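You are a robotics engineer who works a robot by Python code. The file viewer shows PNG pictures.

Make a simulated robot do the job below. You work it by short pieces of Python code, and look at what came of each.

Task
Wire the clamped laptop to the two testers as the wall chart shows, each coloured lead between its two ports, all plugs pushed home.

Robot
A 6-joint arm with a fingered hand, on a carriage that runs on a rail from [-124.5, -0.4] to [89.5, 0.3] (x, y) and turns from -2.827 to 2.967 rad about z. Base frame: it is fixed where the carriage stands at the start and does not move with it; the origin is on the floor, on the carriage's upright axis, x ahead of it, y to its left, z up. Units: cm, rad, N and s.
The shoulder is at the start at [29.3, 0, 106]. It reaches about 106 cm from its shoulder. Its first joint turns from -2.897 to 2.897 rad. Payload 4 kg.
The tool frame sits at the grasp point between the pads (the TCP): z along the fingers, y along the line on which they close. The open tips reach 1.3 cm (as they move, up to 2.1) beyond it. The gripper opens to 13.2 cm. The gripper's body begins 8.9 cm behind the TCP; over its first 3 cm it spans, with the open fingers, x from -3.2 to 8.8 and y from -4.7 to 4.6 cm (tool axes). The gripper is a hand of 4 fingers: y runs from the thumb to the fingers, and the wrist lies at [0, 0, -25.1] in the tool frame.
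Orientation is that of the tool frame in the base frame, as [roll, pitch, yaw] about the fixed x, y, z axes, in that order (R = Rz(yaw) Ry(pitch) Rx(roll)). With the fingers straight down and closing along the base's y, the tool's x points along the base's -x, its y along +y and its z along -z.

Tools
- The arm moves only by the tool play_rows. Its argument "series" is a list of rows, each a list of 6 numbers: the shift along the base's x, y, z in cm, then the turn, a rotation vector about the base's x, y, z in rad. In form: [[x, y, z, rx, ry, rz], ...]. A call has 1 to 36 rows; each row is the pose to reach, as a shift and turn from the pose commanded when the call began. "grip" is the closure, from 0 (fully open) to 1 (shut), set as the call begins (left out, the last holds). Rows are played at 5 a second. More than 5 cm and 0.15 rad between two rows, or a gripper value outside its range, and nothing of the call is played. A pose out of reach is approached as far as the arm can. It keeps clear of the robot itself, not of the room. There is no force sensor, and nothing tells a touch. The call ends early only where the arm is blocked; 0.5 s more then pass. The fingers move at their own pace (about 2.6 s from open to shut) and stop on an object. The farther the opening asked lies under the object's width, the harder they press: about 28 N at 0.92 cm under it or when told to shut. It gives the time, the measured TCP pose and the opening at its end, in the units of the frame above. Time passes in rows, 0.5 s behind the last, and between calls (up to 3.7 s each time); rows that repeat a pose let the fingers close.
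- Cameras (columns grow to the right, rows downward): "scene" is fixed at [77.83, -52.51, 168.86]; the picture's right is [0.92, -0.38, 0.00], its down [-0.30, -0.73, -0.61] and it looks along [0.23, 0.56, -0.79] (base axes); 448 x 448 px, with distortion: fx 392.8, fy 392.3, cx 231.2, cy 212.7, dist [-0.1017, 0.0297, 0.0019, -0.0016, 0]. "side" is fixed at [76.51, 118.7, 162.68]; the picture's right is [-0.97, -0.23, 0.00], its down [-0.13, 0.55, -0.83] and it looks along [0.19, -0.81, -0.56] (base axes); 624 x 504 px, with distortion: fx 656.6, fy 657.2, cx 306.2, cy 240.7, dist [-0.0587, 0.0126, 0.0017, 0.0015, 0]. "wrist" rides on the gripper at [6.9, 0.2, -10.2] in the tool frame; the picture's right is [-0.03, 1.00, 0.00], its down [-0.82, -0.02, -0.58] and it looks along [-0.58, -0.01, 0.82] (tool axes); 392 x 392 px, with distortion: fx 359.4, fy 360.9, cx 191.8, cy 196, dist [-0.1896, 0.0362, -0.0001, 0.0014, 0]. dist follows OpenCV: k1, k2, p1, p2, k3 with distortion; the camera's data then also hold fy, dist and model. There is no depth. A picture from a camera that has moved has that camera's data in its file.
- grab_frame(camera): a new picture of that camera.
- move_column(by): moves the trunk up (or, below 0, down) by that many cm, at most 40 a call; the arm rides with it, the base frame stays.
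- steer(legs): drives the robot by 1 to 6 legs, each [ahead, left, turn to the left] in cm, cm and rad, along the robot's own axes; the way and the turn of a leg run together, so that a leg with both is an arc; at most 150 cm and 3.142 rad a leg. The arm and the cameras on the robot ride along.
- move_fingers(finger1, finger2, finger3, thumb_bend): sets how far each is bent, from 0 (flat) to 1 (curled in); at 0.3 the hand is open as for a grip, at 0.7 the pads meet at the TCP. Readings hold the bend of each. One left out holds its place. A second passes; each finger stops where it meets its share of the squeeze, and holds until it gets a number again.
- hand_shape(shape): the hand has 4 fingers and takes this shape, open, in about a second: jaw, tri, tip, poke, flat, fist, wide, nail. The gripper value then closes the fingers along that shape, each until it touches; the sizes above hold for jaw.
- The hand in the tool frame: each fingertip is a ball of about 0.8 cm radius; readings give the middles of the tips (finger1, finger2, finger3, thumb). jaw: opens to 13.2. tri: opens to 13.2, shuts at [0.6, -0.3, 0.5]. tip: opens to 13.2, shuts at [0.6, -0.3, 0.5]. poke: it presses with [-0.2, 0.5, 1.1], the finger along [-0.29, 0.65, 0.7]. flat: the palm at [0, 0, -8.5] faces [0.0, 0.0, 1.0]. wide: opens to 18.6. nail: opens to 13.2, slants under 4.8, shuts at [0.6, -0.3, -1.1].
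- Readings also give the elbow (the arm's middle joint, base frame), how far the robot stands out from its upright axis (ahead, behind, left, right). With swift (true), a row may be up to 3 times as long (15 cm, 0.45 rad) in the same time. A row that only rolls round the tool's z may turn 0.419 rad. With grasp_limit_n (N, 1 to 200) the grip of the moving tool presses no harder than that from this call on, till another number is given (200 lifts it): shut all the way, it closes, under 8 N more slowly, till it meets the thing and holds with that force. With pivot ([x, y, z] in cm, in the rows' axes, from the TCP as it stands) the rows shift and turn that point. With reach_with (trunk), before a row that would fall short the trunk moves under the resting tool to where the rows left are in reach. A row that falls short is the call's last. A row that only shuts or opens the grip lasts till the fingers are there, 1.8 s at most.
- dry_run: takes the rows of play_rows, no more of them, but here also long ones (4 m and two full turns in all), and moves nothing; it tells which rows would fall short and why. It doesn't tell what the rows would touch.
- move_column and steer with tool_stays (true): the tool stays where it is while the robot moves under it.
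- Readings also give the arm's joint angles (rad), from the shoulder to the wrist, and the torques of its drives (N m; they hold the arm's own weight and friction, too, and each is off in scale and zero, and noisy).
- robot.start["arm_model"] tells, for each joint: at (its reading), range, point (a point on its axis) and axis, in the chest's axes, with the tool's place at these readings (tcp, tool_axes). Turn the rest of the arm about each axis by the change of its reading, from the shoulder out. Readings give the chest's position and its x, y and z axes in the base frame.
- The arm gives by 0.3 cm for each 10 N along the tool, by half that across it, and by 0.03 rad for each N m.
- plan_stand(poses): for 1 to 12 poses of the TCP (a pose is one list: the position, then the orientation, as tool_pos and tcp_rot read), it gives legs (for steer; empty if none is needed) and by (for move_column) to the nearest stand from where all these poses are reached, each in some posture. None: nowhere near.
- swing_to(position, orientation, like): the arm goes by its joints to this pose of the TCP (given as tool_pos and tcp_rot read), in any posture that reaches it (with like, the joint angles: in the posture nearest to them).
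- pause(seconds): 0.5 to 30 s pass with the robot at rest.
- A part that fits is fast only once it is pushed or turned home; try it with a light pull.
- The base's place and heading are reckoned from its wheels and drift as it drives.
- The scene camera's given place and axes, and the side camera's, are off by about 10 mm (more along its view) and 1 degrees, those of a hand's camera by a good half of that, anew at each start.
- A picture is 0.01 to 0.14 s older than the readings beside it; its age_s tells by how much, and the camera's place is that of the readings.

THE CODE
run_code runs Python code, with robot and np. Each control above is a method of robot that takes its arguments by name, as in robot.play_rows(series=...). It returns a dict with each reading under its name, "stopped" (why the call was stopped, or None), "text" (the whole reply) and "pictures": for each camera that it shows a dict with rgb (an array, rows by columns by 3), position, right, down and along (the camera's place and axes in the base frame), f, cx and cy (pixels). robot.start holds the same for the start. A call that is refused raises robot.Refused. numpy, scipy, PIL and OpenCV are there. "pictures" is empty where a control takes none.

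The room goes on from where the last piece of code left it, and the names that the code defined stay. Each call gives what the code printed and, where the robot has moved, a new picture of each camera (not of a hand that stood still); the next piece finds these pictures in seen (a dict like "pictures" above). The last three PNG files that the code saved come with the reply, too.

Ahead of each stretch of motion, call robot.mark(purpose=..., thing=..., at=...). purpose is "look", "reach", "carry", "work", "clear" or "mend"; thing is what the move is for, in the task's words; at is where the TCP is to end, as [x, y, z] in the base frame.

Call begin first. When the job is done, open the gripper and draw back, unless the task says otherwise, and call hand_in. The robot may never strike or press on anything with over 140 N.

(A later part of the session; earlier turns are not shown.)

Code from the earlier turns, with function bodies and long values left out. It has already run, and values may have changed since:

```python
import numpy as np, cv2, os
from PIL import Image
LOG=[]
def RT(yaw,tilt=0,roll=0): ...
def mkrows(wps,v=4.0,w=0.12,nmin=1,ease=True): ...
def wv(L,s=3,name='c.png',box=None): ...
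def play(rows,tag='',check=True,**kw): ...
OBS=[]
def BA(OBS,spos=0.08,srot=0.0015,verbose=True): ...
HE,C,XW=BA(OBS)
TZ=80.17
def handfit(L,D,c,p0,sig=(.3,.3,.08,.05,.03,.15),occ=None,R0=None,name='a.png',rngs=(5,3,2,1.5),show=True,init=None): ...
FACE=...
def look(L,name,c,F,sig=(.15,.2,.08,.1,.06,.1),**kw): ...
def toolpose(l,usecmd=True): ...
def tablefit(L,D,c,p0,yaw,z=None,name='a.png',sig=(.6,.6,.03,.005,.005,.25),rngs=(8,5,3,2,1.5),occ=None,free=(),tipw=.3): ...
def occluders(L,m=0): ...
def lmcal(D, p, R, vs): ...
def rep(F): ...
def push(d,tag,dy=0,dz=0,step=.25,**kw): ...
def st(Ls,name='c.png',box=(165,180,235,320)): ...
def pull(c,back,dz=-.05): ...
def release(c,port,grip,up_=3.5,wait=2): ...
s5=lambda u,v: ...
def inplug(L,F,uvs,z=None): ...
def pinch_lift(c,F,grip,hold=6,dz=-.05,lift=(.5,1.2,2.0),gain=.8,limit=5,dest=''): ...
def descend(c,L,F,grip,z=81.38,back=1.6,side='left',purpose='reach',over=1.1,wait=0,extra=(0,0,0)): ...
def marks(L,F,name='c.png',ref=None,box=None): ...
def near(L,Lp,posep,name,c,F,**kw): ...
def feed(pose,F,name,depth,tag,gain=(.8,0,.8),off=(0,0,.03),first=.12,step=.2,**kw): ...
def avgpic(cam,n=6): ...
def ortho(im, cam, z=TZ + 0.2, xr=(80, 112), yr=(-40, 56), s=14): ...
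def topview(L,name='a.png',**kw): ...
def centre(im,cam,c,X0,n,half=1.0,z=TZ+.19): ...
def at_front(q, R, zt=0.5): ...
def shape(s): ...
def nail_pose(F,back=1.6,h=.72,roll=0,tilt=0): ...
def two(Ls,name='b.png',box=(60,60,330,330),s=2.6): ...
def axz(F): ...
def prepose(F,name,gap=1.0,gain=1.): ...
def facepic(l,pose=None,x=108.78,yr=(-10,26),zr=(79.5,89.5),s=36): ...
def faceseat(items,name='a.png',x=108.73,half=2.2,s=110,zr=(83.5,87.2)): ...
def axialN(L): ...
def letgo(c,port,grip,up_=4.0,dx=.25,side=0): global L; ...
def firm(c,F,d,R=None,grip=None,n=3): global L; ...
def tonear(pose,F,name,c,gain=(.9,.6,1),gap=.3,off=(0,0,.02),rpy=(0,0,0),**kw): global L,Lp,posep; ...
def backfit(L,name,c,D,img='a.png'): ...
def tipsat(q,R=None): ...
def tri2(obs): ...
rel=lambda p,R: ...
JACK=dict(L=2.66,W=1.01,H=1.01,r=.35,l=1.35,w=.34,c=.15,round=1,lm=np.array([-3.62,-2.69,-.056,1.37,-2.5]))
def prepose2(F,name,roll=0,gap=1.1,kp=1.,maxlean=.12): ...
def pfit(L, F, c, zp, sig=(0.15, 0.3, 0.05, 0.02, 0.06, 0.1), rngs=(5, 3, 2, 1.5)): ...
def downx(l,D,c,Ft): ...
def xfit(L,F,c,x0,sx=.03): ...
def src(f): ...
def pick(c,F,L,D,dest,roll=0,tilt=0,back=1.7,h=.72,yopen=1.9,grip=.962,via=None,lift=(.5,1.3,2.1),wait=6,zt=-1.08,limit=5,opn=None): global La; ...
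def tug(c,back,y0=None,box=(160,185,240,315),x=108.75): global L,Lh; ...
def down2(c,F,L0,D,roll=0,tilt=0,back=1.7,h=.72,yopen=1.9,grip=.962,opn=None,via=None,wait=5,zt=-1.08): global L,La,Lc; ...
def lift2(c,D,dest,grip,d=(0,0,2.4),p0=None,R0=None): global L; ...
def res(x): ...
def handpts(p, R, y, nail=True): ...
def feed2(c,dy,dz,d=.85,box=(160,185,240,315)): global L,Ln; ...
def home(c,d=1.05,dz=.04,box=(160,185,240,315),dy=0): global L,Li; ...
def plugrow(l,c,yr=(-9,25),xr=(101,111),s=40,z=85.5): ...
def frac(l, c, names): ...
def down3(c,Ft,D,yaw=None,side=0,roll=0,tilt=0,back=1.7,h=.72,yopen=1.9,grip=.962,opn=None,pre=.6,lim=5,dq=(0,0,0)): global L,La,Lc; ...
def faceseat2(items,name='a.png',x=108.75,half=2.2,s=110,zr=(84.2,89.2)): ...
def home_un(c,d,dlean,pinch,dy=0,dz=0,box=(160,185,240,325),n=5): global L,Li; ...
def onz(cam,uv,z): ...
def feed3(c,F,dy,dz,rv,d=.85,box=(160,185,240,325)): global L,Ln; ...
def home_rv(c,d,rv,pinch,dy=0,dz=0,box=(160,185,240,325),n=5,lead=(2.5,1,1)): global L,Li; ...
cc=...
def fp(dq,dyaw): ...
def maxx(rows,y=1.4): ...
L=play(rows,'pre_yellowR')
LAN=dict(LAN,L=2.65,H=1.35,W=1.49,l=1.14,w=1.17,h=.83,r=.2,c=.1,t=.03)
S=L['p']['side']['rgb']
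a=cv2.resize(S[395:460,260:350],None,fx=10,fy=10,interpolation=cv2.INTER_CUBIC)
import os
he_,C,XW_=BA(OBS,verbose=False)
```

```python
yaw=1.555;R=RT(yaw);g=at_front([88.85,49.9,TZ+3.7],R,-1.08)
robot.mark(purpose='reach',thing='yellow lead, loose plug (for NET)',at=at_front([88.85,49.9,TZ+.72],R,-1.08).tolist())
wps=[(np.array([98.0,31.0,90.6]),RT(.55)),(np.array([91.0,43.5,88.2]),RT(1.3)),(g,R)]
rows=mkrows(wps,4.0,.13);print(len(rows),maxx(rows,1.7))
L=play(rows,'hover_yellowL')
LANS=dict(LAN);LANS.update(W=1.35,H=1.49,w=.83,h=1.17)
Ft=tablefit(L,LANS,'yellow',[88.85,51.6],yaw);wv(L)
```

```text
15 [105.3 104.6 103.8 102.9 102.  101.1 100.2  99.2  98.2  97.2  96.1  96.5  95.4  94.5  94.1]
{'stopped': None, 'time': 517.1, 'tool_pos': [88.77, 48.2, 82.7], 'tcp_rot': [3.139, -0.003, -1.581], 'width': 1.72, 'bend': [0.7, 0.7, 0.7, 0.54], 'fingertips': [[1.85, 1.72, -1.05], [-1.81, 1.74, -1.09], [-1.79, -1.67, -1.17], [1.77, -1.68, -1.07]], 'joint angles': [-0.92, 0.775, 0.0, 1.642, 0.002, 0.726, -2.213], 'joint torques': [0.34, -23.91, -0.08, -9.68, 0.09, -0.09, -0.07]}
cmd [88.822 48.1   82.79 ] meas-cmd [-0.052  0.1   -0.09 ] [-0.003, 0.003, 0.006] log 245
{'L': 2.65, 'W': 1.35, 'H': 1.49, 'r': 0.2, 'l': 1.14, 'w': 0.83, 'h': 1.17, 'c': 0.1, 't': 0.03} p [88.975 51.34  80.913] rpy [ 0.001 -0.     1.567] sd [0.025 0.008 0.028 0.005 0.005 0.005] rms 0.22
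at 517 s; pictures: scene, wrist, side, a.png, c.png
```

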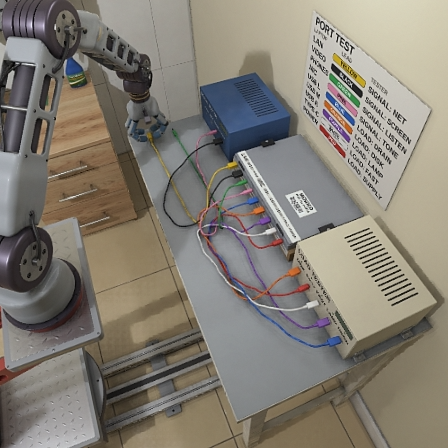

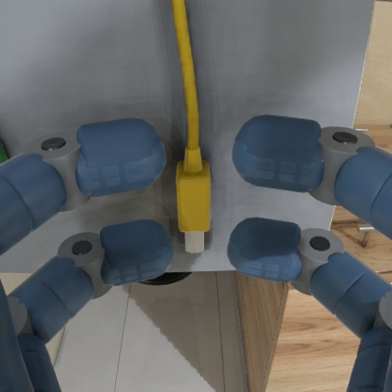

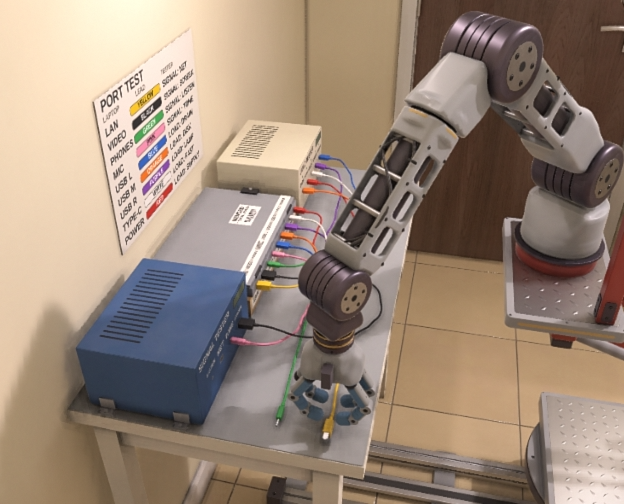

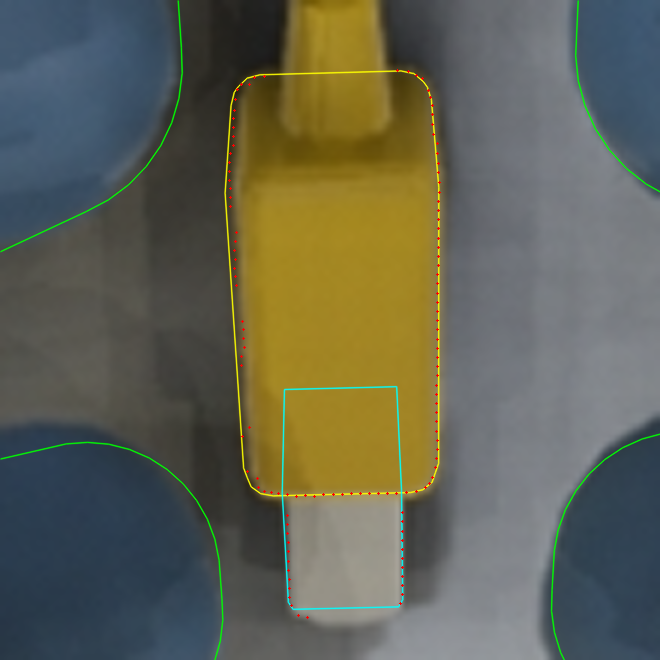

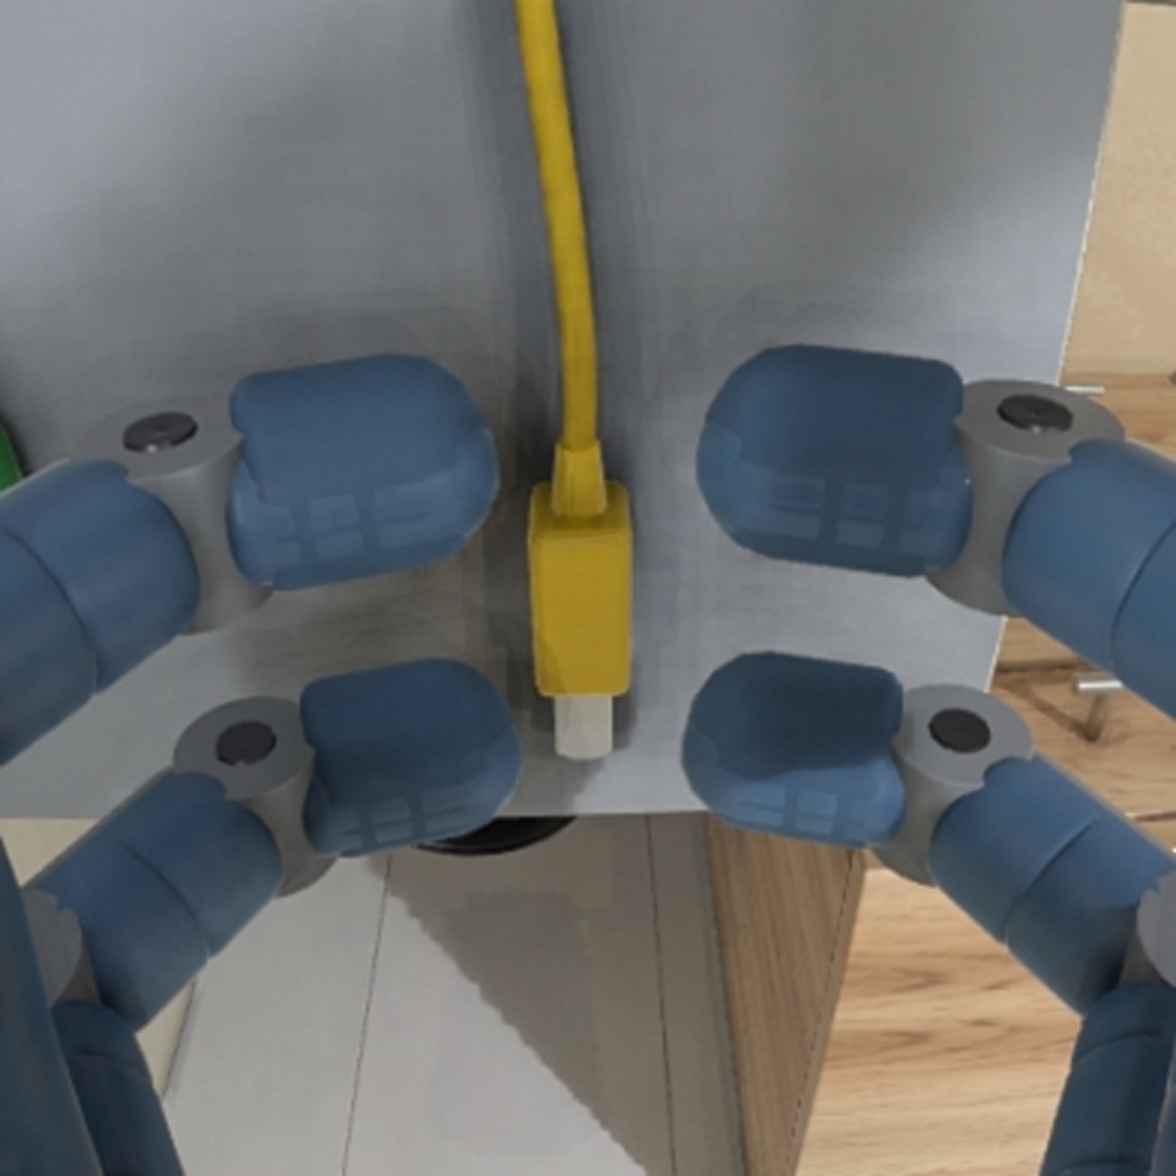

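```python
for i,l in enumerate(LOG):
    tag=l.get('tag','')
    if 185<=i<=225:
        r=l['r'];ft=np.array(r['fingertips']);p,Rr=toolpose(l);tp=p+Rr.apply(ft[1:3])
        print(i,tag,np.round(l['cmd'][0],2),'meas',np.round(p,2),'ft y',ft[:,1],'h',np.round(tp[:,2]-TZ,2),'tq',r['joint torques'][1],r['joint torques'][3])
```

```text
185 pre_red2 [103.01 -19.64  84.44] meas [103.   -19.66  84.55] ft y [ 0.44  1.18 -1.08 -0.69] h [5.4  5.55] tq -21.27 -8.55
186 near_red [103.91 -19.6   84.74] meas [103.85 -19.5   84.72] ft y [ 0.44  1.18 -1.08 -0.69] h [5.45 5.58] tq -22.34 -10.17
187 in_red2 [104.61 -19.61  84.89] meas [104.41 -19.55  84.92] ft y [ 0.44  1.18 -1.18 -0.69] h [5.65 5.68] tq -23.03 -13.0
188 home_red2 [105.72 -19.65  84.79] meas [105.22 -19.57  84.71] ft y [ 0.44  1.18 -1.18 -0.69] h [5.52 5.56] tq -24.82 -18.76
189 pull_red [104.88 -19.65  84.79] meas [105.15 -19.56  84.83] ft y [ 0.44  1.18 -1.18 -0.69] h [5.67 5.7 ] tq -21.85 -5.96
190 off_red [103.68 -19.65  88.79] meas [103.58 -19.61  88.75] ft y [ 1.82  1.81 -1.89 -1.81] h [9.58 9.64] tq -20.83 -10.78
191 hover_orange2 [ 92.38 -27.45  82.59] meas [ 92.36 -27.29  82.54] ft y [ 2.05  1.96 -2.06 -2.1 ] h [3.44 3.55] tq -19.75 -7.48
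192 down_orange [ 92.51 -27.43  79.86] meas [ 92.48 -27.33  79.9 ] ft y [ 2.05  1.96 -2.06 -2.1 ] h [0.8  0.91] tq -20.51 -6.92
193 close_orange [ 92.51 -27.43  79.82] meas [ 92.48 -27.37  79.92] ft y [ 0.74  1.44 -1.25 -0.9 ] h [0.76 0.73] tq -19.98 -6.8
194 lift_orange [ 93.11 -27.43  82.42] meas [ 93.08 -27.29  82.47] ft y [ 0.93  1.3  -1.38 -1.1 ] h [3.15 3.27] tq -19.65 -8.58
195 pre_orange2 [103.31 -15.05  84.77] meas [103.23 -14.98  84.71] ft y [ 0.93  1.29 -1.35 -1.1 ] h [5.39 5.56] tq -20.82 -8.83
196 near_orange [104.21 -15.03  84.83] meas [104.21 -15.    84.88] ft y [ 0.93  1.29 -1.35 -1.1 ] h [5.55 5.75] tq -20.85 -8.85
197 in_orange2 [105.06 -15.    84.78] meas [104.77 -14.98  84.74] ft y [ 0.93  1.29 -1.35 -1.1 ] h [5.41 5.61] tq -22.77 -15.36
198 home_orange2 [105.98 -15.01  84.82] meas [105.38 -14.93  84.78] ft y [ 0.93  1.29 -1.35 -1.1 ] h [5.44 5.63] tq -23.97 -18.75
199 pull_orange [105.18 -15.01  84.82] meas [105.41 -15.    84.86] ft y [ 0.93  1.29 -1.35 -1.1 ] h [5.53 5.73] tq -21.07 -6.16
200 off_orange [103.98 -15.01  89.32] meas [103.86 -15.    89.33] ft y [ 1.74  1.78 -1.79 -1.75] h [10.17 10.33] tq -19.49 -10.72
201 hover_blue2 [ 90.27 -20.13  82.79] meas [ 90.21 -20.03  82.77] ft y [ 1.98  2.15 -1.99 -1.99] h [3.79 3.65] tq -17.32 -7.36
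202 tip_blue [ 88.58 -20.06  80.79] meas [ 88.47 -19.96  80.82] ft y [ 1.98  2.15 -1.99 -1.99] h [1.83 1.7 ] tq -17.35 -6.07
203 flat_blue [ 87.54 -19.9   80.69] meas [ 87.51 -19.8   80.69] ft y [ 1.98  2.15 -1.99 -1.99] h [1.7  1.57] tq -16.39 -5.88
204 roof_blue [ 89.22 -20.16  80.39] meas [ 89.2  -20.1   80.52] ft y [ 0.5   0.45 -0.47 -0.57] h [1.48 1.59] tq -16.32 -5.18
205 round_blue [ 89.27 -20.16  79.82] meas [ 89.24 -20.13  80.3 ] ft y [ 1.23  1.23 -1.15 -1.4 ] h [1.48 1.37] tq -13.08 -3.36
206 step_blue [ 89.27 -20.16  79.92] meas [ 89.29 -20.09  80.15] ft y [ 0.48  0.6  -0.64 -0.82] h [1.47 1.5 ] tq -15.1 -4.77
207 round_blue2 [ 89.27 -20.16  79.8 ] meas [ 89.18 -20.03  79.85] ft y [ 1.43  1.85 -1.49 -1.46] h [0.62 0.76] tq -16.7 -6.09
208 close_blue [ 89.27 -20.16  79.8 ] meas [ 89.17 -20.05  79.88] ft y [ 0.84  1.35 -1.54 -0.91] h [0.68 0.63] tq -17.38 -5.98
209 lift_blue [ 89.27 -20.76  82.4 ] meas [ 89.22 -20.63  82.45] ft y [ 0.81  1.35 -1.38 -0.91] h [3.25 3.15] tq -16.36 -6.83
210 over_blue2 [ 95.  -28.5  92. ] meas [ 95.05 -28.4   92.1 ] ft y [ 1.11  1.35 -1.31 -1.  ] h [12.96 12.82] tq -17.91 -10.64
211 pre_blue2 [103.14 -33.39  84.45] meas [103.2  -33.31  84.51] ft y [ 1.11  1.35 -1.31 -1.  ] h [5.3  5.16] tq -24.85 -10.84
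212 near_blue [103.95 -33.42  84.69] meas [103.91 -33.37  84.68] ft y [ 0.98  1.35 -1.17 -1.  ] h [5.36 5.36] tq -25.3 -11.48
213 in_blue2 [104.83 -33.46  84.66] meas [104.61 -33.36  84.63] ft y [ 0.98  1.21 -1.23 -1.  ] h [5.46 5.2 ] tq -26.29 -14.6
214 home_blue2 [105.78 -33.52  84.64] meas [105.27 -33.4   84.57] ft y [ 0.98  1.31 -1.23 -1.  ] h [5.43 5.31] tq -28.87 -20.99
215 home_blue2b [106.05 -33.55  84.78] meas [105.45 -33.43  84.64] ft y [ 1.12  1.31 -1.19 -1.  ] h [5.49 5.41] tq -28.16 -21.49
216 pull_blue [105.25 -33.55  84.72] meas [105.29 -33.39  84.58] ft y [ 0.97  1.31 -1.16 -1.  ] h [5.43 5.28] tq -27.01 -12.06
217 pull_blue [105.12 -33.55  84.72] meas [105.28 -33.42  84.65] ft y [ 0.97  1.31 -1.16 -1.  ] h [5.5  5.35] tq -26.59 -9.94
218 off_blue [103.92 -33.55  89.22] meas [103.99 -33.5   89.34] ft y [ 1.84  1.57 -1.63 -1.67] h [10.34 10.12] tq -24.22 -10.85
219 hover_white2 [ 86.98 -29.7   82.59] meas [ 86.9  -29.56  82.63] ft y [ 1.89  1.87 -1.88 -1.81] h [3.58 3.59] tq -18.43 -7.33
220 down_white [ 87.08 -29.6   79.76] meas [ 87.08 -29.53  79.81] ft y [ 1.89  1.87 -1.88 -1.81] h [0.76 0.78] tq -19.07 -6.05
221 close_white [ 87.08 -29.6   79.74] meas [ 87.03 -29.49  79.8 ] ft y [ 0.8   1.3  -1.19 -1.18] h [0.77 0.72] tq -19.02 -6.75
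222 lift_white [ 87.68 -29.2   82.34] meas [ 87.55 -29.11  82.4 ] ft y [ 0.65  1.25 -1.19 -0.76] h [3.26 3.22] tq -17.95 -7.57
223 pre_white2 [103.4  -24.17  84.7 ] meas [103.38 -24.07  84.76] ft y [ 0.94  1.25 -1.19 -0.93] h [5.58 5.52] tq -22.24 -9.46
224 near_white [104.33 -24.24  84.79] meas [104.28 -24.13  84.85] ft y [ 0.94  1.25 -1.19 -0.93] h [5.68 5.59] tq -21.98 -9.1
225 in_white2 [105.05 -24.26  84.75] meas [104.71 -24.19  84.8 ] ft y [ 0.94  1.25 -1.19 -0.93] h [5.63 5.54] tq -23.36 -14.95
at 517 s; pictures: none, as the robot has not moved
```

```python
import time,shutil
print(shutil.which('gcc'),shutil.which('cc'),os.cpu_count())
try:
    import numba;print('numba')
except Exception as e: print(e)
def sim2d(paths,prm,dt=5e-4,T=2.0,rec=False):
    # paths: (N,K,4) x,h,roll,y at K even times ; units cm, N, mass in N s2/cm
    N=len(paths);K=paths.shape[1];m=4e-4;Wt=.3;I=m*.36
    r=prm['r'];a=.675-r;b=.745-r;x=np.zeros(N);z=np.full(N,.745-Wt/2/60);th=np.zeros(N);vx=np.zeros(N);vz=np.zeros(N);w=np.zeros(N)
    sg=np.zeros((4,N));sn=np.zeros((2,N));fm=np.zeros(N);n=int(T/dt);R=[];rb=prm['rb'];prev=None
    CX=np.array([1,1,-1,-1])[:,None]*a;CZ=np.array([-1,1,1,-1])[:,None]*b;S_=np.array([-1,1])[:,None]
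    for i in range(n):
        u=i/(n-1)*(K-1);k=min(int(u),K-2);q=paths[:,k]+(u-k)*(paths[:,k+1]-paths[:,k])
        yy=q[:,3]+rb-.57+prm['ey'];cr,sr=np.cos(q[:,2]),np.sin(q[:,2])
        bx=q[:,0]+prm['ex']+S_*yy*cr;bz=q[:,1]+prm['ez']+rb-.72+S_*yy*sr
        if prev is None: prev=(bx,bz)
        bvx,bvz=(bx-prev[0])/dt,(bz-prev[1])/dt;prev=(bx,bz)
        c,s=np.cos(th),np.sin(th) # th>0 rolls toward +x (clockwise)
        px=c*CX+s*CZ;pz=-s*CX+c*CZ-r;pen=-(z+pz);on=pen>0
        vpx=vx+w*pz;vpz=vz-w*px;fn=np.where(on,np.maximum(60*pen-.02*vpz,0),0)
        sg=np.where(on,sg+vpx*dt,0);lim=prm['mt']*fn/40;sg=np.clip(sg,-lim,lim);ft=np.clip(-40*sg-.012*vpx,-prm['mt']*fn,prm['mt']*fn)
        Fx=ft.sum(0);Fz=fn.sum(0)-Wt;M=(ft*pz-fn*px).sum(0)
        dx,dz=bx-x,bz-z;lx=c*dx-s*dz;lz=s*dx+c*dz;ex=lx-np.clip(lx,-a,a);ez=lz-np.clip(lz,-b,b);d=np.hypot(ex,ez)+1e-9;pen=rb+r-d;on=pen>0
        nx=-(c*ex+s*ez)/d;nz=-(-s*ex+c*ez)/d;px=dx+nx*(d-r);pz=dz+nz*(d-r)
        rvx=vx+w*pz-bvx;rvz=vz-w*px-bvz;vn=rvx*nx+rvz*nz;vt=-rvx*nz+rvz*nx
        fn=np.where(on,np.maximum(20*pen-.02*vn,0),0);sn=np.where(on,sn+vt*dt,0);lim=prm['mn']*fn/20;sn=np.clip(sn,-lim,lim);ft=np.clip(-20*sn-.01*vt,-prm['mn']*fn,prm['mn']*fn)
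        gx=fn*nx-ft*nz;gz=fn*nz+ft*nx;Fx+=gx.sum(0)-prm['dr']*Wt*np.tanh(vx/.5);Fz+=gz.sum(0);M+=(gx*pz-gz*px).sum(0)-prm['tw']*Wt*.55*(th-prm['t0'])/(np.pi/2-prm['t0'])-2e-3*w
        fm=np.maximum(fm,np.hypot(gx,gz).max(0))
        vx+=Fx/m*dt;vz+=Fz/m*dt;w+=M/I*dt;x+=vx*dt;z+=vz*dt;th+=w*dt
        if rec and i%(n//(K-1))==0: R.append((x.copy(),th.copy()))
    return x,th,fm,R
def rprm(N,seed=0):
    g=np.random.default_rng(seed);U=lambda a,b:g.uniform(a,b,N)
    return dict(r=g.choice([.02,.2],N),rb=U(.6,.8),ex=g.normal(0,.08,N),ez=g.normal(0,.07,N),ey=g.normal(0,.05,N),mt=U(.35,1.),mn=U(.9,1.5),dr=U(0,.3),tw=U(.5,2.5),t0=U(-.4,.4))
# A: V capture with hand roll
pa=np.array([[-.6,1.9,.4,.9],[-.3,1.95,.4,.9],[.3,2.3,.3,.9],[.9,2.4,.15,.9],[1.5,2.25,0,.9],[1.7,2.0,-.1,.9],[1.45,1.8,0,.9],[1.42,1.5,0,1.2],[1.42,.75,0,1.42],[1.42,.75,0,1.15]])
t=time.time();N=100;pr=rprm(N);x,th,fm,R_=sim2d(np.repeat(pa[None],N,0),pr,rec=True);print(time.time()-t,np.mean(abs(th-np.pi/2)<.2),np.percentile(fm,[50,90]))
for q in R_: print(np.round(np.percentile(q[0],[10,50,90]),2),np.round(np.percentile(q[1],[10,50,90]),2))
```

```text
None None 2
No module named 'numba'
0.5248816013336182 0.01 [14.871 17.42 ]
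[0. 0. 0.] [-0.  0.  0.]
[0.   0.05 0.15] [0.   0.04 0.09]
[0.26 0.34 0.45] [0.3  0.38 0.46]
[0.52 0.6  0.73] [0.59 0.66 0.74]
[0.82 0.92 1.06] [0.91 1.   1.09]
[0.93 1.04 1.2 ] [1.04 1.14 1.24]
[0.8  0.91 1.07] [0.87 0.97 1.07]
[0.63 0.71 0.87] [0.61 0.69 0.79]
[0.83 1.41 1.62] [-0.12  0.    0.23]
[1.27 1.4  1.53] [-0.08 -0.    0.09]
at 517 s; pictures: none, as the robot has not moved
```

```python
def build(v,y1,useroll=True):
    # v: 7 knots x,h,roll ; then open/descend/close
    k=v.reshape(-1,7,3).copy();n=len(k)
    if not useroll: k[:,:,2]=0
    k[:,:,2]=np.clip(k[:,:,2],-.5,.55);k[:,-1,2]=0
    P_=np.zeros((n,11,4));P_[:,1:8,:3]=k;P_[:,:8,3]=y1;P_[:,0,:3]=k[:,0]+[0,1.0,0]
    xe=k[:,-1,0];P_[:,8:,0]=xe[:,None];P_[:,8,1]=np.minimum(k[:,-1,1],1.55) if y1<1.3 else (k[:,-1,1]+.75)/2;P_[:,8,3]=max(y1,1.38);P_[:,9:,1]=.75;P_[:,9,3]=max(y1,1.38);P_[:,10,3]=1.15
    return P_
def cem(v0,y1,useroll,it=10,nc=40,npar=40,s0=.18,seed=0):
    g=np.random.default_rng(seed);mu=np.array(v0,float).ravel();sd_=np.tile([s0,s0*.8,s0*.4],7)
    for i in range(it):
        V_=mu+sd_*g.normal(size=(nc,21));V_[0]=mu;pr=rprm(npar,seed=100+i);pr={k:np.tile(v,nc) for k,v in pr.items()}
        x,th,fm,R_=sim2d(np.repeat(build(V_,y1,useroll),npar,0),pr,rec=True,T=1.8,dt=7e-4)
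        ok=(abs(th-np.pi/2)<.2).reshape(nc,npar).mean(1);sc_=ok+.3*(1-np.abs(R_[7][1]-np.pi/2)/1.57).reshape(nc,npar).mean(1)-.015*np.maximum(fm-8,0).reshape(nc,npar).mean(1)
        o=np.argsort(-sc_)[:8];mu=V_[o].mean(0);sd_=.6*sd_+.4*(V_[o].std(0)+.01)
    print('y',y1,useroll,'ok',ok[0],ok.max(),'f',np.median(fm[:npar]));print(np.round(mu.reshape(7,3),2).tolist());return mu
t=time.time()
m1=cem([[-.6,1.9,.4],[.1,2.2,.35],[.8,2.45,.25],[1.6,2.45,.1],[2.4,2.15,0],[2.0,2.0,0],[1.45,1.9,0]],.9,True,it=8);print(time.time()-t)
```

```text
y 0.9 True ok 0.2 0.375 f 12.024453822522403
[[-0.86, 1.94, 0.32], [-0.02, 2.0, 0.45], [0.83, 2.49, 0.5], [1.73, 2.26, 0.21], [2.46, 2.16, -0.02], [2.1, 2.19, -0.06], [1.2, 2.24, -0.07]]
10.921962022781372
at 517 s; pictures: none, as the robot has not moved
```

```python
t=time.time()
m2=cem([[-.6,2.0,.4],[0,2.2,.35],[.6,2.45,.25],[1.2,2.45,.1],[1.7,2.2,0],[1.7,2.0,0],[1.45,1.9,0]],.5,True,it=14,s0=.25);print(time.time()-t)
m3=cem([[-.2,1.5,0],[.7,1.7,0],[1.4,2.1,0],[2.2,2.2,0],[2.7,2.0,0],[2.0,1.9,0],[1.45,1.6,0]],1.38,True,it=14,s0=.25);print(time.time()-t)
```

```text
y 0.5 True ok 0.95 0.95 f 11.253191257701271
[[-0.87, 1.59, 0.47], [-0.09, 2.14, 0.73], [0.75, 2.26, 0.22], [1.04, 2.27, 0.17], [1.49, 1.97, 0.07], [1.09, 1.95, 0.03], [0.68, 1.96, -0.08]]
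19.1270432472229
y 1.38 True ok 0.45 0.5 f 6.985836769547609
[[-0.15, 1.16, 0.32], [0.55, 1.46, 0.18], [1.34, 1.98, 0.17], [2.36, 2.08, 0.1], [2.75, 2.1, -0.02], [2.03, 2.09, -0.1], [1.4, 1.9, 0.11]]
37.98950982093811
at 517 s; pictures: none, as the robot has not moved
```

```python
def show2d(P_,N=200,seed=5,**over):
    pr=rprm(N,seed);pr.update({k:np.full(N,v) for k,v in over.items()});x,th,fm,R_=sim2d(np.repeat(P_[None],N,0),pr,rec=True,T=2.5)
    ok=abs(th-np.pi/2)<.2;print('ok',ok.mean(),'force',np.round(np.percentile(fm,[50,90]),1),{k:round(float(np.corrcoef(pr[k],ok)[0,1]),2) for k in pr if pr[k].std()>1e-6 and ok.std()>0})
    for p_,q in zip(P_,R_+[(x,th)]): print(np.round(p_,2),'x',np.round(np.percentile(q[0],[10,50,90]),2),'th',np.round(np.percentile(q[1],[10,50,90]),2))
show2d(build(m2,.5)[0])
m4=cem([[-1.5,1.75,0],[-.7,2.15,0],[0,2.42,0],[.6,2.42,0],[1.2,2.2,0],[1.45,1.98,0],[1.3,1.95,0]],.5,False,it=14,s0=.2)
show2d(build(m4,.5,False)[0])
```

```text
ok 0.855 force [10.6 14.8] {'r': -0.14, 'rb': -0.1, 'ex': -0.01, 'ez': -0.1, 'ey': -0.19, 'mt': 0.26, 'mn': 0.05, 'dr': 0.02, 'tw': -0.23, 't0': -0.02}
[-0.87  2.59  0.47  0.5 ] x [0. 0. 0.] th [-0. -0.  0.]
[-0.87  1.59  0.47  0.5 ] x [-0.01 -0.01  0.  ] th [-0.04 -0.02 -0.01]
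[-0.09  2.14  0.55  0.5 ] x [0.36 0.4  0.56] th [0.18 0.43 0.49]
[0.75 2.26 0.22 0.5 ] x [0.77 0.85 1.  ] th [0.62 0.91 0.98]
[1.04 2.27 0.17 0.5 ] x [0.89 1.   1.16] th [0.78 1.07 1.13]
[1.49 1.97 0.07 0.5 ] x [1.13 1.24 1.39] th [1.06 1.39 1.46]
[1.09 1.95 0.03 0.5 ] x [0.92 1.01 1.17] th [0.83 1.12 1.24]
[0.68 1.96 0.   0.5 ] x [0.71 0.8  0.98] th [0.59 0.88 0.99]
[0.68 1.55 0.   1.38] x [0.64 1.13 1.25] th [1.31 1.56 1.71]
[0.68 0.75 0.   1.38] x [0.58 0.76 1.14] th [1.34 1.57 1.6 ]
[0.68 0.75 0.   1.15] x [0.58 0.73 1.03] th [1.32 1.56 1.58]
y 0.5 False ok 0.75 0.75 f 12.159728080754581
[[-2.1, 1.44, 0.01], [-0.92, 2.08, 0.12], [0.26, 2.38, 0.01], [0.53, 2.34, 0.15], [0.94, 2.33, 0.19], [2.08, 2.06, 0.08], [0.67, 1.72, 0.08]]
ok 0.69 force [11.9 15.1] {'r': 0.07, 'rb': 0.0, 'ex': -0.15, 'ez': -0.04, 'ey': -0.18, 'mt': 0.48, 'mn': -0.01, 'dr': 0.14, 'tw': -0.13, 't0': 0.02}
[-2.1   2.44  0.    0.5 ] x [0. 0. 0.] th [-0. -0.  0.]
[-2.1   1.44  0.    0.5 ] x [-0.    0.    0.02] th [-0.  0.  0.]
[-0.92  2.08  0.    0.5 ] x [0.46 0.59 0.74] th [0.51 0.62 0.74]
[0.26 2.38 0.   0.5 ] x [0.9  1.04 1.22] th [0.99 1.1  1.21]
[0.53 2.34 0.   0.5 ] x [1.   1.14 1.42] th [1.1  1.23 1.44]
[0.94 2.33 0.   0.5 ] x [1.02 1.23 1.45] th [1.13 1.33 1.57]
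[2.08 2.06 0.   0.5 ] x [1.28 1.43 1.7 ] th [1.43 1.57 1.68]
[0.67 1.72 0.   0.5 ] x [0.52 0.73 0.96] th [0.72 0.84 1.45]
[0.67 1.55 0.   1.38] x [0.01 1.06 1.26] th [0.8  1.43 1.63]
[0.67 0.75 0.   1.38] x [0.53 0.76 1.14] th [-0.    1.56  1.6 ]
[0.67 0.75 0.   1.15] x [0.56 0.7  1.04] th [0.   1.55 1.58]
at 517 s; pictures: none, as the robot has not moved
```

```python
def sim2d(paths,prm,dt=5e-4,T=2.0,rec=False):
    N=len(paths);K=paths.shape[1];m=4e-4;Wt=.3;I=m*.36
    r=prm['r'];a=.675-r;b=.745-r;x=np.zeros(N);z=np.full(N,.745-Wt/2/60);th=np.zeros(N);vx=np.zeros(N);vz=np.zeros(N);w=np.zeros(N)
    sg=np.zeros((4,N));sn=np.zeros((4,N));fm=np.zeros(N);n=int(T/dt)//(K-1)*(K-1)+1;R=[];rb0=prm['rb'];prev=None
    CX=np.array([1,1,-1,-1])[:,None]*a;CZ=np.array([-1,1,1,-1])[:,None]*b;S_=np.array([-1,1,-1,1])[:,None];OY=np.array([0,0,.8,.8])[:,None];OZ=np.array([0,0,.46,.46])[:,None];rb=rb0+np.array([0,0,.1,.1])[:,None]
    for i in range(n):
        u=i/(n-1)*(K-1);k=min(int(u),K-2);q=paths[:,k]+(u-k)*(paths[:,k+1]-paths[:,k])
        yy=S_*(q[:,3]+rb0-.57+prm['ey']+OY);zz=rb0-.72+OZ;cr,sr=np.cos(q[:,2]),np.sin(q[:,2])
        bx=q[:,0]+prm['ex']+yy*cr-zz*sr;bz=q[:,1]+prm['ez']+yy*sr+zz*cr
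        if prev is None: prev=(bx,bz)
        bvx,bvz=(bx-prev[0])/dt,(bz-prev[1])/dt;prev=(bx,bz)
        c,s=np.cos(th),np.sin(th)
        px=c*CX+s*CZ;pz=-s*CX+c*CZ-r;pen=-(z+pz);on=pen>0
        vpx=vx+w*pz;vpz=vz-w*px;fn=np.where(on,np.maximum(60*pen-.02*vpz,0),0)
        sg=np.where(on,sg+vpx*dt,0);lim=prm['mt']*fn/40;sg=np.clip(sg,-lim,lim);ft=np.clip(-40*sg-.012*vpx,-prm['mt']*fn,prm['mt']*fn)
        Fx=ft.sum(0);Fz=fn.sum(0)-Wt;M=(ft*pz-fn*px).sum(0)
        dx,dz=bx-x,bz-z;lx=c*dx-s*dz;lz=s*dx+c*dz;ex=lx-np.clip(lx,-a,a);ez=lz-np.clip(lz,-b,b);d=np.hypot(ex,ez)+1e-9;pen=rb+r-d;on=pen>0
        nx=-(c*ex+s*ez)/d;nz=-(-s*ex+c*ez)/d;px=dx+nx*(d-r);pz=dz+nz*(d-r)
        rvx=vx+w*pz-bvx;rvz=vz-w*px-bvz;vn=rvx*nx+rvz*nz;vt=-rvx*nz+rvz*nx
        fn=np.where(on,np.maximum(16*pen-.015*vn,0),0);sn=np.where(on,sn+vt*dt,0);lim=prm['mn']*fn/20;sn=np.clip(sn,-lim,lim);ft=np.clip(-20*sn-.008*vt,-prm['mn']*fn,prm['mn']*fn)
        gx=fn*nx-ft*nz;gz=fn*nz+ft*nx;Fx+=gx.sum(0)-prm['dr']*Wt*np.tanh(vx/.5);Fz+=gz.sum(0);M+=(gx*pz-gz*px).sum(0)-prm['tw']*Wt*.55*(th-prm['t0'])/(np.pi/2-prm['t0'])-2e-3*w
        fm=np.maximum(fm,np.hypot(gx.sum(0),gz.sum(0)))
        vx+=Fx/m*dt;vz+=Fz/m*dt;w+=M/I*dt;x+=vx*dt;z+=vz*dt;th+=w*dt
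        if rec and i%((n-1)//(K-1))==0: R.append((x.copy(),th.copy()))
    return x,th,fm,R
def build(v,y1,rmax=.5):
    k=v.reshape(-1,6,3).copy();n=len(k);k[:,:,2]=np.clip(k[:,:,2],-.1,rmax);k[:,-1,2]=0;k[:,:,0]=np.maximum.accumulate(k[:,:,0],1);k[:,:,2]=np.minimum.accumulate(k[:,:,2],1)
    P_=np.zeros((n,10,4));P_[:,1:7,:3]=k;P_[:,:7,3]=y1;P_[:,0,:3]=k[:,0]+[-.3,1.0,0]
    xe=k[:,-1,0];P_[:,7:,0]=xe[:,None];P_[:,7,1]=1.6;P_[:,7,3]=1.38;P_[:,8:,1]=.75;P_[:,8,3]=1.38;P_[:,9,3]=1.15
    return P_
def cem(v0,y1,rmax,it=10,nc=40,npar=40,s0=.18,seed=0):
    g=np.random.default_rng(seed);mu=np.array(v0,float).ravel();sd_=np.tile([s0,s0*.7,s0*.4],6)
    for i in range(it):
        V_=mu+sd_*g.normal(size=(nc,18));V_[0]=mu;pr=rprm(npar,seed=100+i);pr={k:np.tile(v,nc) for k,v in pr.items()};PP=np.repeat(build(V_,y1,rmax),npar,0)
        x,th,fm,R_=sim2d(PP,pr,rec=True,T=1.7,dt=7e-4);M_=lambda a:a.reshape(nc,npar).mean(1)
        ok=M_(abs(th-np.pi/2)<.2);sc_=ok+1.0*M_(1-np.abs(R_[6][1]-np.pi/2)/1.0)-.4*M_(np.abs(R_[6][0]-PP[:,6,0]))-.02*M_(np.maximum(fm-8,0))
        o=np.argsort(-sc_)[:8];mu=V_[o].mean(0);sd_=.65*sd_+.35*(V_[o].std(0)+.01)
    print('y',y1,rmax,'ok',ok[0],ok.max());return mu
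t=time.time()
m5=cem([[-1.2,1.7,.45],[-.5,2.1,.45],[.2,2.4,.35],[.8,2.4,.2],[1.3,2.15,.1],[1.5,1.9,0]],.5,.5,it=14,s0=.2);show2d(build(m5,.5,.5)[0]);print(time.time()-t)
m6=cem([[-1.4,2.0,0],[-.8,2.25,0],[-.1,2.42,0],[.5,2.4,0],[1.1,2.2,0],[1.5,1.9,0]],.5,0,it=14,s0=.2);show2d(build(m6,.5,0)[0]);print(time.time()-t)
```

```text
y 0.5 0.5 ok 0.5 0.625
ok 0.53 force [ 7.7 11. ] {'r': -0.18, 'rb': -0.14, 'ex': -0.03, 'ez': 0.16, 'ey': -0.19, 'mt': 0.06, 'mn': -0.02, 'dr': -0.04, 'tw': -0.08, 't0': -0.0}
[-1.11  2.6   0.5   0.5 ] x [0. 0. 0.] th [-0. -0.  0.]
[-0.81  1.6   0.5   0.5 ] x [0.02 0.03 0.04] th [0.01 0.01 0.02]
[-0.44  1.97  0.5   0.5 ] x [0.21 0.23 0.41] th [0.01 0.24 0.27]
[0.08 2.13 0.42 0.5 ] x [0.48 0.51 0.66] th [0.19 0.54 0.59]
[0.68 2.24 0.25 0.5 ] x [0.78 0.82 0.97] th [0.5  0.89 0.93]
[ 1.19  2.   -0.04  0.5 ] x [1.05 1.11 1.24] th [0.81 1.25 1.34]
[ 1.19  2.03 -0.04  0.5 ] x [1.05 1.11 1.24] th [0.81 1.25 1.34]
[1.19 1.6  0.   1.38] x [0.65 1.32 1.54] th [0.62 1.57 1.94]
[1.19 0.75 0.   1.38] x [1.04 1.21 1.35] th [-0.    1.43  1.57]
[1.19 0.75 0.   1.15] x [1.09 1.2  1.3 ] th [-0.    1.45  1.57]
25.30524492263794
y 0.5 0 ok 0.525 0.7
ok 0.505 force [10.8 15.2] {'r': 0.09, 'rb': -0.02, 'ex': 0.15, 'ez': -0.24, 'ey': -0.15, 'mt': 0.46, 'mn': 0.18, 'dr': -0.08, 'tw': -0.1, 't0': 0.04}
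[-1.87  2.81 -0.09  0.5 ] x [0. 0. 0.] th [-0. -0.  0.]
[-1.57  1.81 -0.09  0.5 ] x [0.01 0.02 0.03] th [-0.01 -0.    0.  ]
[-1.08  2.   -0.1   0.5 ] x [0.19 0.27 0.51] th [0.01 0.16 0.26]
[-0.05  2.42 -0.1   0.5 ] x [0.78 0.84 1.27] th [0.   0.87 0.93]
[ 0.22  2.29 -0.1   0.5 ] x [0.91 0.96 1.4 ] th [0.01 1.02 1.09]
[ 0.91  1.77 -0.1   0.5 ] x [1.24 1.29 1.75] th [0.31 1.48 1.54]
[ 1.83  2.03 -0.1   0.5 ] x [1.61 1.7  2.15] th [0.84 1.89 2.06]
[1.83 1.6  0.   1.38] x [1.24 1.43 2.45] th [1.01 1.49 2.32]
[1.83 0.75 0.   1.38] x [1.44 1.8  1.98] th [-0.    1.54  2.88]
[1.83 0.75 0.   1.15] x [1.61 1.78 1.93] th [-0.    1.55  2.85]
50.25734353065491
at 517 s; pictures: none, as the robot has not moved
```

```python
T_=[]
for i in range(227,245):
    l=LOG[i]
    if 'side' not in l['p']: continue
    t_=ortho(l['p']['side']['rgb'],C['side'],xr=(82,108),yr=(-2,56),s=8);cv2.putText(t_,'%d %s'%(i,l['tag']),(5,200),0,.5,(255,255,255),1);T_.append(t_)
while len(T_)%3: T_.append(T_[0]*0)
Image.fromarray(np.vstack([np.hstack(T_[k:k+3]) for k in range(0,len(T_),3)])).save('a.png')
```

```text
at 517 s; pictures: a.png
```

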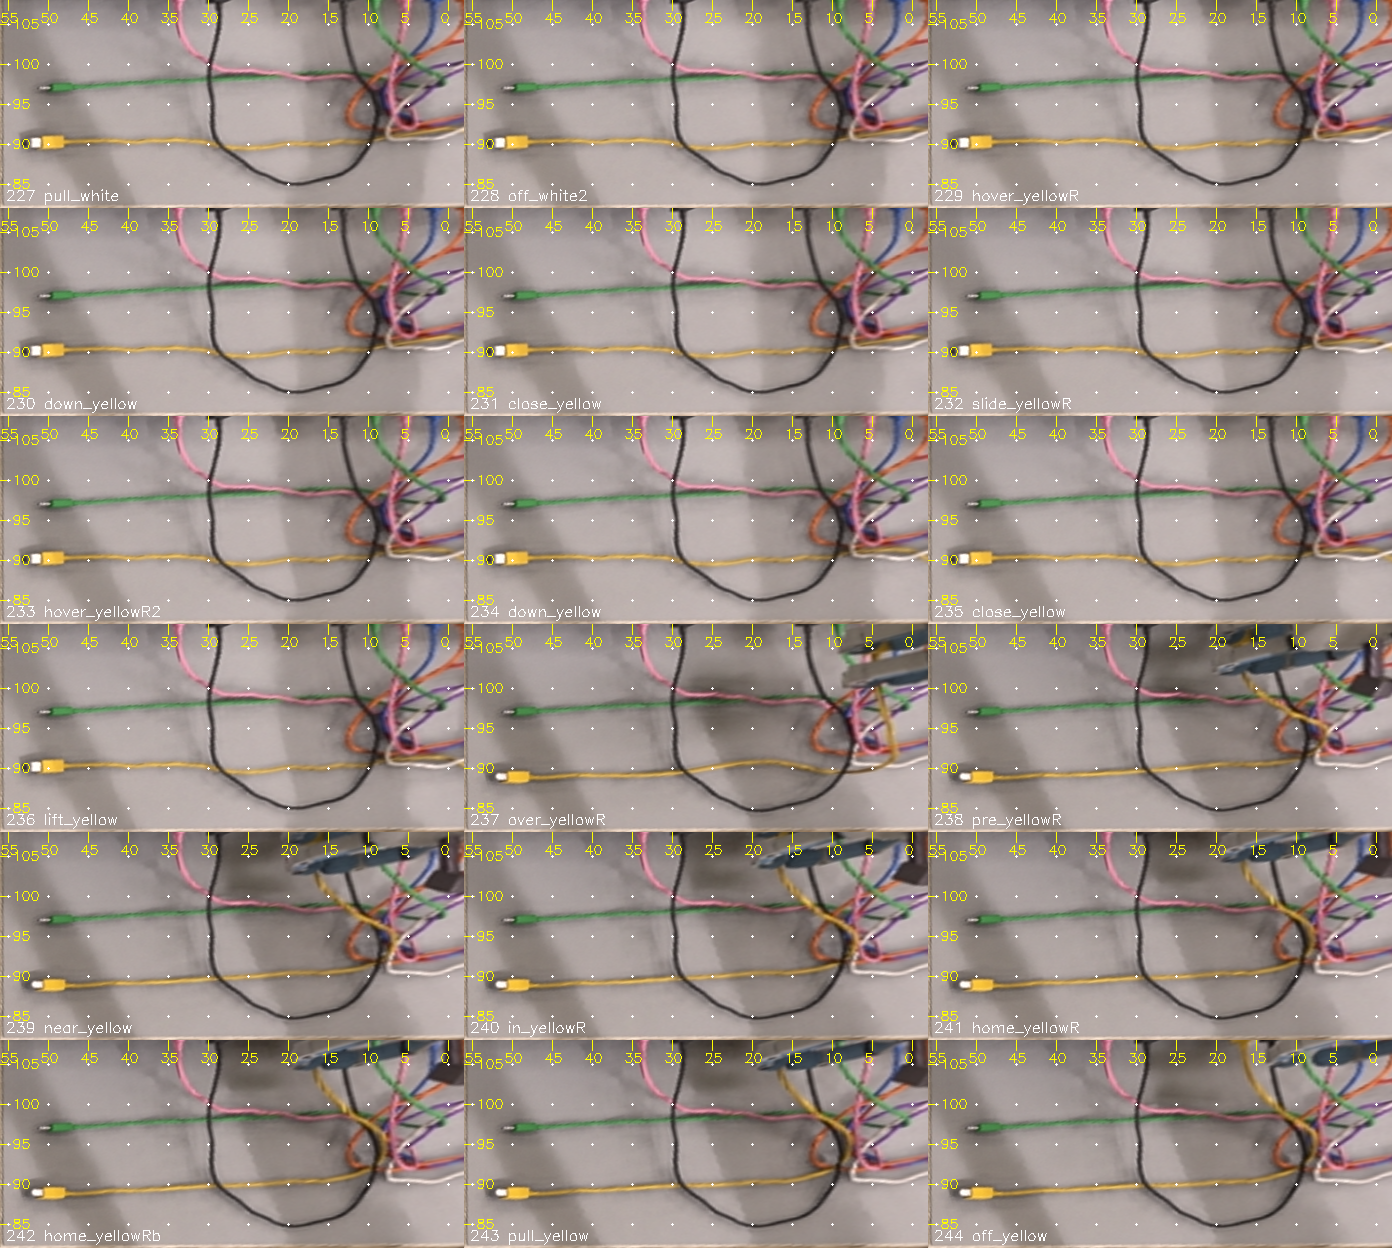

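```python
def rprm(N,seed=0):
    g=np.random.default_rng(seed);U=lambda a,b:g.uniform(a,b,N)
    return dict(r=g.choice([.02,.2],N),rb=U(.6,.8),ex=g.normal(0,.08,N),ez=g.normal(0,.07,N),ey=g.normal(0,.05,N),mt=U(.4,1.),mn=U(.9,1.5),dr=U(0,.3),tw=U(.6,2.0),t0=U(-.1,.6))
def ballpath(B,y,roll):
    B=np.array(B,float);roll=np.array(roll,float)*np.ones(len(B));d=y+.15
    return np.c_[B[:,0]+d*np.cos(roll),B[:,1]+d*np.sin(roll),roll,np.full(len(B),y)]
B1=[(-1.7,2.4),(-1.6,1.4),(-.6,1.85),(.3,2.1),(1.15,2.05)]
# fork, back round the edge
for y in(1.45,1.69):
  for hh in(0,.12):
    P_=np.vstack([ballpath(B1+[(.5,2.0+hh),(.1,1.62+hh),(-.08,1.1),(-.1,.75)],y,0),[[1.42,.75,0,1.15]]]);print('fork',y,hh);show2d(P_)
# close on top
P_=np.vstack([ballpath(B1,1.69,0),[[2.4,2.0,0,.5],[1.42,1.9,0,.5],[1.42,1.7,0,.5],[1.42,1.45,0,1.38],[1.42,.75,0,1.38],[1.42,.75,0,1.15]]]);show2d(P_)
```

```text
fork 1.45 0
ok 0.035 force [11.4 13.9] {'r': 0.03, 'rb': -0.06, 'ex': 0.11, 'ez': 0.12, 'ey': 0.13, 'mt': 0.06, 'mn': 0.12, 'dr': 0.01, 'tw': -0.19, 't0': -0.03}
[-0.1   2.4   0.    1.45] x [0. 0. 0.] th [-0.  0.  0.]
[-0.    1.4   0.    1.45] x [-0.  0.  0.] th [-0.  0.  0.]
[1.   1.85 0.   1.45] x [0.34 0.42 0.52] th [0.37 0.45 0.54]
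[1.9  2.1  0.   1.45] x [0.85 0.95 1.07] th [0.91 1.01 1.14]
[2.75 2.05 0.   1.45] x [1.25 1.39 1.5 ] th [1.4  1.56 1.63]
[2.1  2.   0.   1.45] x [0.94 1.09 1.28] th [1.03 1.14 1.4 ]
[1.7  1.62 0.   1.45] x [0.69 0.83 1.07] th [0.72 0.82 1.12]
[1.52 1.1  0.   1.45] x [0.52 0.93 1.7 ] th [-0.    0.41  0.84]
[1.5  0.75 0.   1.45] x [1.11 1.41 1.73] th [-0.03  0.    0.63]
[1.42 0.75 0.   1.15] x [1.23 1.42 1.54] th [-0.    0.    0.58]
fork 1.45 0.12
ok 0.115 force [11.5 14. ] {'r': 0.02, 'rb': -0.13, 'ex': 0.07, 'ez': 0.29, 'ey': -0.03, 'mt': 0.1, 'mn': -0.06, 'dr': -0.08, 'tw': -0.4, 't0': 0.09}
[-0.1   2.4   0.    1.45] x [0. 0. 0.] th [-0.  0.  0.]
[-0.    1.4   0.    1.45] x [-0.  0.  0.] th [-0.  0.  0.]
[1.   1.85 0.   1.45] x [0.34 0.42 0.52] th [0.37 0.45 0.54]
[1.9  2.1  0.   1.45] x [0.85 0.95 1.07] th [0.91 1.01 1.14]
[2.75 2.05 0.   1.45] x [1.25 1.39 1.5 ] th [1.4  1.56 1.63]
[2.1  2.12 0.   1.45] x [0.93 1.09 1.34] th [1.03 1.14 1.54]
[1.7  1.74 0.   1.45] x [0.7  0.83 1.28] th [0.74 0.83 1.39]
[1.52 1.1  0.   1.45] x [0.51 1.15 1.7 ] th [-0.02  0.39  1.23]
[1.5  0.75 0.   1.45] x [1.11 1.41 1.69] th [-0.01  0.    1.54]
[1.42 0.75 0.   1.15] x [1.29 1.41 1.52] th [-0.    0.    1.51]
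fork 1.69 0
ok 0.045 force [11.4 13.9] {'r': -0.12, 'rb': -0.01, 'ex': 0.03, 'ez': 0.02, 'ey': 0.05, 'mt': 0.1, 'mn': 0.06, 'dr': 0.06, 'tw': -0.19, 't0': -0.03}
[0.14 2.4  0.   1.69] x [0. 0. 0.] th [-0.  0.  0.]
[0.24 1.4  0.   1.69] x [-0.  0.  0.] th [-0.  0.  0.]
[1.24 1.85 0.   1.69] x [0.34 0.42 0.52] th [0.37 0.45 0.54]
[2.14 2.1  0.   1.69] x [0.85 0.95 1.07] th [0.91 1.01 1.14]
[2.99 2.05 0.   1.69] x [1.25 1.39 1.5 ] th [1.4  1.56 1.63]
[2.34 2.   0.   1.69] x [0.94 1.09 1.28] th [1.03 1.14 1.4 ]
[1.94 1.62 0.   1.69] x [0.69 0.83 1.07] th [0.72 0.82 1.12]
[1.76 1.1  0.   1.69] x [0.52 0.91 2.  ] th [-0.05  0.42  0.8 ]
[1.74 0.75 0.   1.69] x [0.68 1.53 2.02] th [-0.02  0.01  0.76]
[1.42 0.75 0.   1.15] x [0.6  1.41 1.52] th [-0.   -0.    0.68]
fork 1.69 0.12
ok 0.11 force [11.5 14. ] {'r': -0.06, 'rb': -0.03, 'ex': -0.08, 'ez': 0.13, 'ey': 0.04, 'mt': 0.1, 'mn': 0.0, 'dr': -0.04, 'tw': -0.32, 't0': 0.06}
[0.14 2.4  0.   1.69] x [0. 0. 0.] th [-0.  0.  0.]
[0.24 1.4  0.   1.69] x [-0.  0.  0.] th [-0.  0.  0.]
[1.24 1.85 0.   1.69] x [0.34 0.42 0.52] th [0.37 0.45 0.54]
[2.14 2.1  0.   1.69] x [0.85 0.95 1.07] th [0.91 1.01 1.14]
[2.99 2.05 0.   1.69] x [1.25 1.39 1.5 ] th [1.4  1.56 1.63]
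[2.34 2.12 0.   1.69] x [0.93 1.09 1.34] th [1.03 1.14 1.54]
[1.94 1.74 0.   1.69] x [0.7  0.83 1.28] th [0.74 0.83 1.39]
[1.76 1.1  0.   1.69] x [0.51 1.14 2.01] th [-0.07  0.41  1.14]
[1.74 0.75 0.   1.69] x [0.92 1.51 2.02] th [-0.    0.04  1.43]
[1.42 0.75 0.   1.15] x [1.23 1.41 1.52] th [-0.   -0.    1.43]
ok 0.08 force [12.9 16.7] {'r': 0.19, 'rb': 0.06, 'ex': -0.13, 'ez': -0.07, 'ey': -0.03, 'mt': -0.26, 'mn': 0.11, 'dr': 0.01, 'tw': -0.06, 't0': -0.05}
[0.14 2.4  0.   1.69] x [0. 0. 0.] th [-0.  0.  0.]
[0.24 1.4  0.   1.69] x [-0.  0.  0.] th [-0.  0.  0.]
[1.24 1.85 0.   1.69] x [0.34 0.42 0.52] th [0.37 0.45 0.54]
[2.14 2.1  0.   1.69] x [0.85 0.95 1.07] th [0.91 1.01 1.14]
[2.99 2.05 0.   1.69] x [1.25 1.39 1.51] th [1.4  1.56 1.63]
[2.4 2.  0.  0.5] x [1.33 1.65 1.99] th [1.54 1.59 1.97]
[1.42 1.9  0.   0.5 ] x [0.89 1.17 1.4 ] th [1.02 1.21 1.52]
[1.42 1.7  0.   0.5 ] x [0.89 1.16 1.4 ] th [1.04 1.25 1.53]
[1.42 1.45 0.   1.38] x [0.48 0.67 1.42] th [0.41 0.58 1.09]
[1.42 0.75 0.   1.38] x [0.49 1.36 1.63] th [-0.09  0.02  1.15]
[1.42 0.75 0.   1.15] x [1.01 1.41 1.55] th [-0.02  0.    0.85]
at 517 s; pictures: none, as the robot has not moved
```

```python
def build(v,y1,rmax=.42):
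    v=np.atleast_2d(v);k=v[:,:18].reshape(-1,6,3).copy();n=len(k);k[:,:,2]=np.clip(k[:,:,2],-.15,rmax);k[:,-1,2]=0;k[:,:,0]=np.maximum.accumulate(k[:,:,0],1)
    P_=np.zeros((n,11,4));P_[:,1:7,:3]=k;P_[:,:7,3]=y1;P_[:,0,:3]=k[:,0]+[-.3,1.0,0]
    xe=k[:,-1,0];P_[:,7,0]=xe;P_[:,7,1]=k[:,-1,1];P_[:,7,3]=1.38 # fingers lead the arm
    P_[:,8:,0]=(xe+v[:,18])[:,None];P_[:,8,1]=1.3;P_[:,8,3]=1.38;P_[:,9:,1]=.75;P_[:,9,3]=1.38;P_[:,10,3]=1.15
    return P_
def cem(v0,y1,rmax,it=10,nc=40,npar=48,s0=.18,seed=0):
    g=np.random.default_rng(seed);mu=np.r_[np.array(v0,float).ravel()[:18],.1];sd_=np.r_[np.tile([s0,s0*.7,s0*.4],6),.15]
    for i in range(it):
        V_=mu+sd_*g.normal(size=(nc,19));V_[0]=mu;pr=rprm(npar,seed=100+i);pr={k:np.tile(v,nc) for k,v in pr.items()};PP=np.repeat(build(V_,y1,rmax),npar,0)
        x,th,fm,R_=sim2d(PP,pr,rec=True,T=1.7,dt=7e-4);M_=lambda a:a.reshape(nc,npar).mean(1)
        ok=M_(abs(th-np.pi/2)<.2);sc_=ok+.3*M_(1-np.abs(R_[6][1]-np.pi/2))+.3*M_(1-np.abs(R_[7][1]-np.pi/2))-.015*M_(np.maximum(fm-8,0))
        o=np.argsort(-sc_)[:8];mu=V_[o].mean(0);sd_=.7*sd_+.3*(V_[o].std(0)+.015)
    print('y',y1,rmax,'ok',ok[0],ok.max());return mu
t=time.time()
m7=cem([[-1.9,1.45,.4],[-1.3,1.8,.4],[-.6,2.1,.3],[.1,2.25,.2],[.7,2.15,.1],[1.2,1.85,0]],.5,.42,it=22,s0=.2);show2d(build(m7,.5)[0]);print(time.time()-t)
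```

```text
y 0.5 0.42 ok 0.7291666666666666 0.7916666666666666
ok 0.71 force [10.6 13.9] {'r': -0.41, 'rb': -0.04, 'ex': -0.07, 'ez': -0.04, 'ey': -0.14, 'mt': 0.07, 'mn': -0.06, 'dr': -0.0, 'tw': -0.34, 't0': 0.01}
[-2.44  2.29  0.42  0.5 ] x [0. 0. 0.] th [-0.  0.  0.]
[-2.14  1.29  0.42  0.5 ] x [-0.  0.  0.] th [-0.  0.  0.]
[-0.81  1.92  0.42  0.5 ] x [0.48 0.59 0.68] th [0.54 0.65 0.75]
[-0.46  1.98  0.18  0.5 ] x [0.67 0.8  0.91] th [0.75 0.87 0.99]
[0.14 1.81 0.19 0.5 ] x [0.99 1.12 1.24] th [1.1  1.24 1.37]
[0.29 2.18 0.12 0.5 ] x [1.02 1.17 1.33] th [1.15 1.28 1.46]
[0.65 2.16 0.   0.5 ] x [1.16 1.3  1.43] th [1.32 1.45 1.57]
[0.65 2.16 0.   1.38] x [0.92 1.34 1.52] th [1.04 1.51 1.57]
[0.83 1.3  0.   1.38] x [0.44 1.32 1.56] th [0.24 1.64 1.75]
[0.83 0.75 0.   1.38] x [0.67 0.86 1.23] th [0.   1.57 1.58]
[0.83 0.75 0.   1.15] x [0.72 0.86 1.12] th [0.01 1.55 1.57]
47.19914793968201
at 517 s; pictures: none, as the robot has not moved
```

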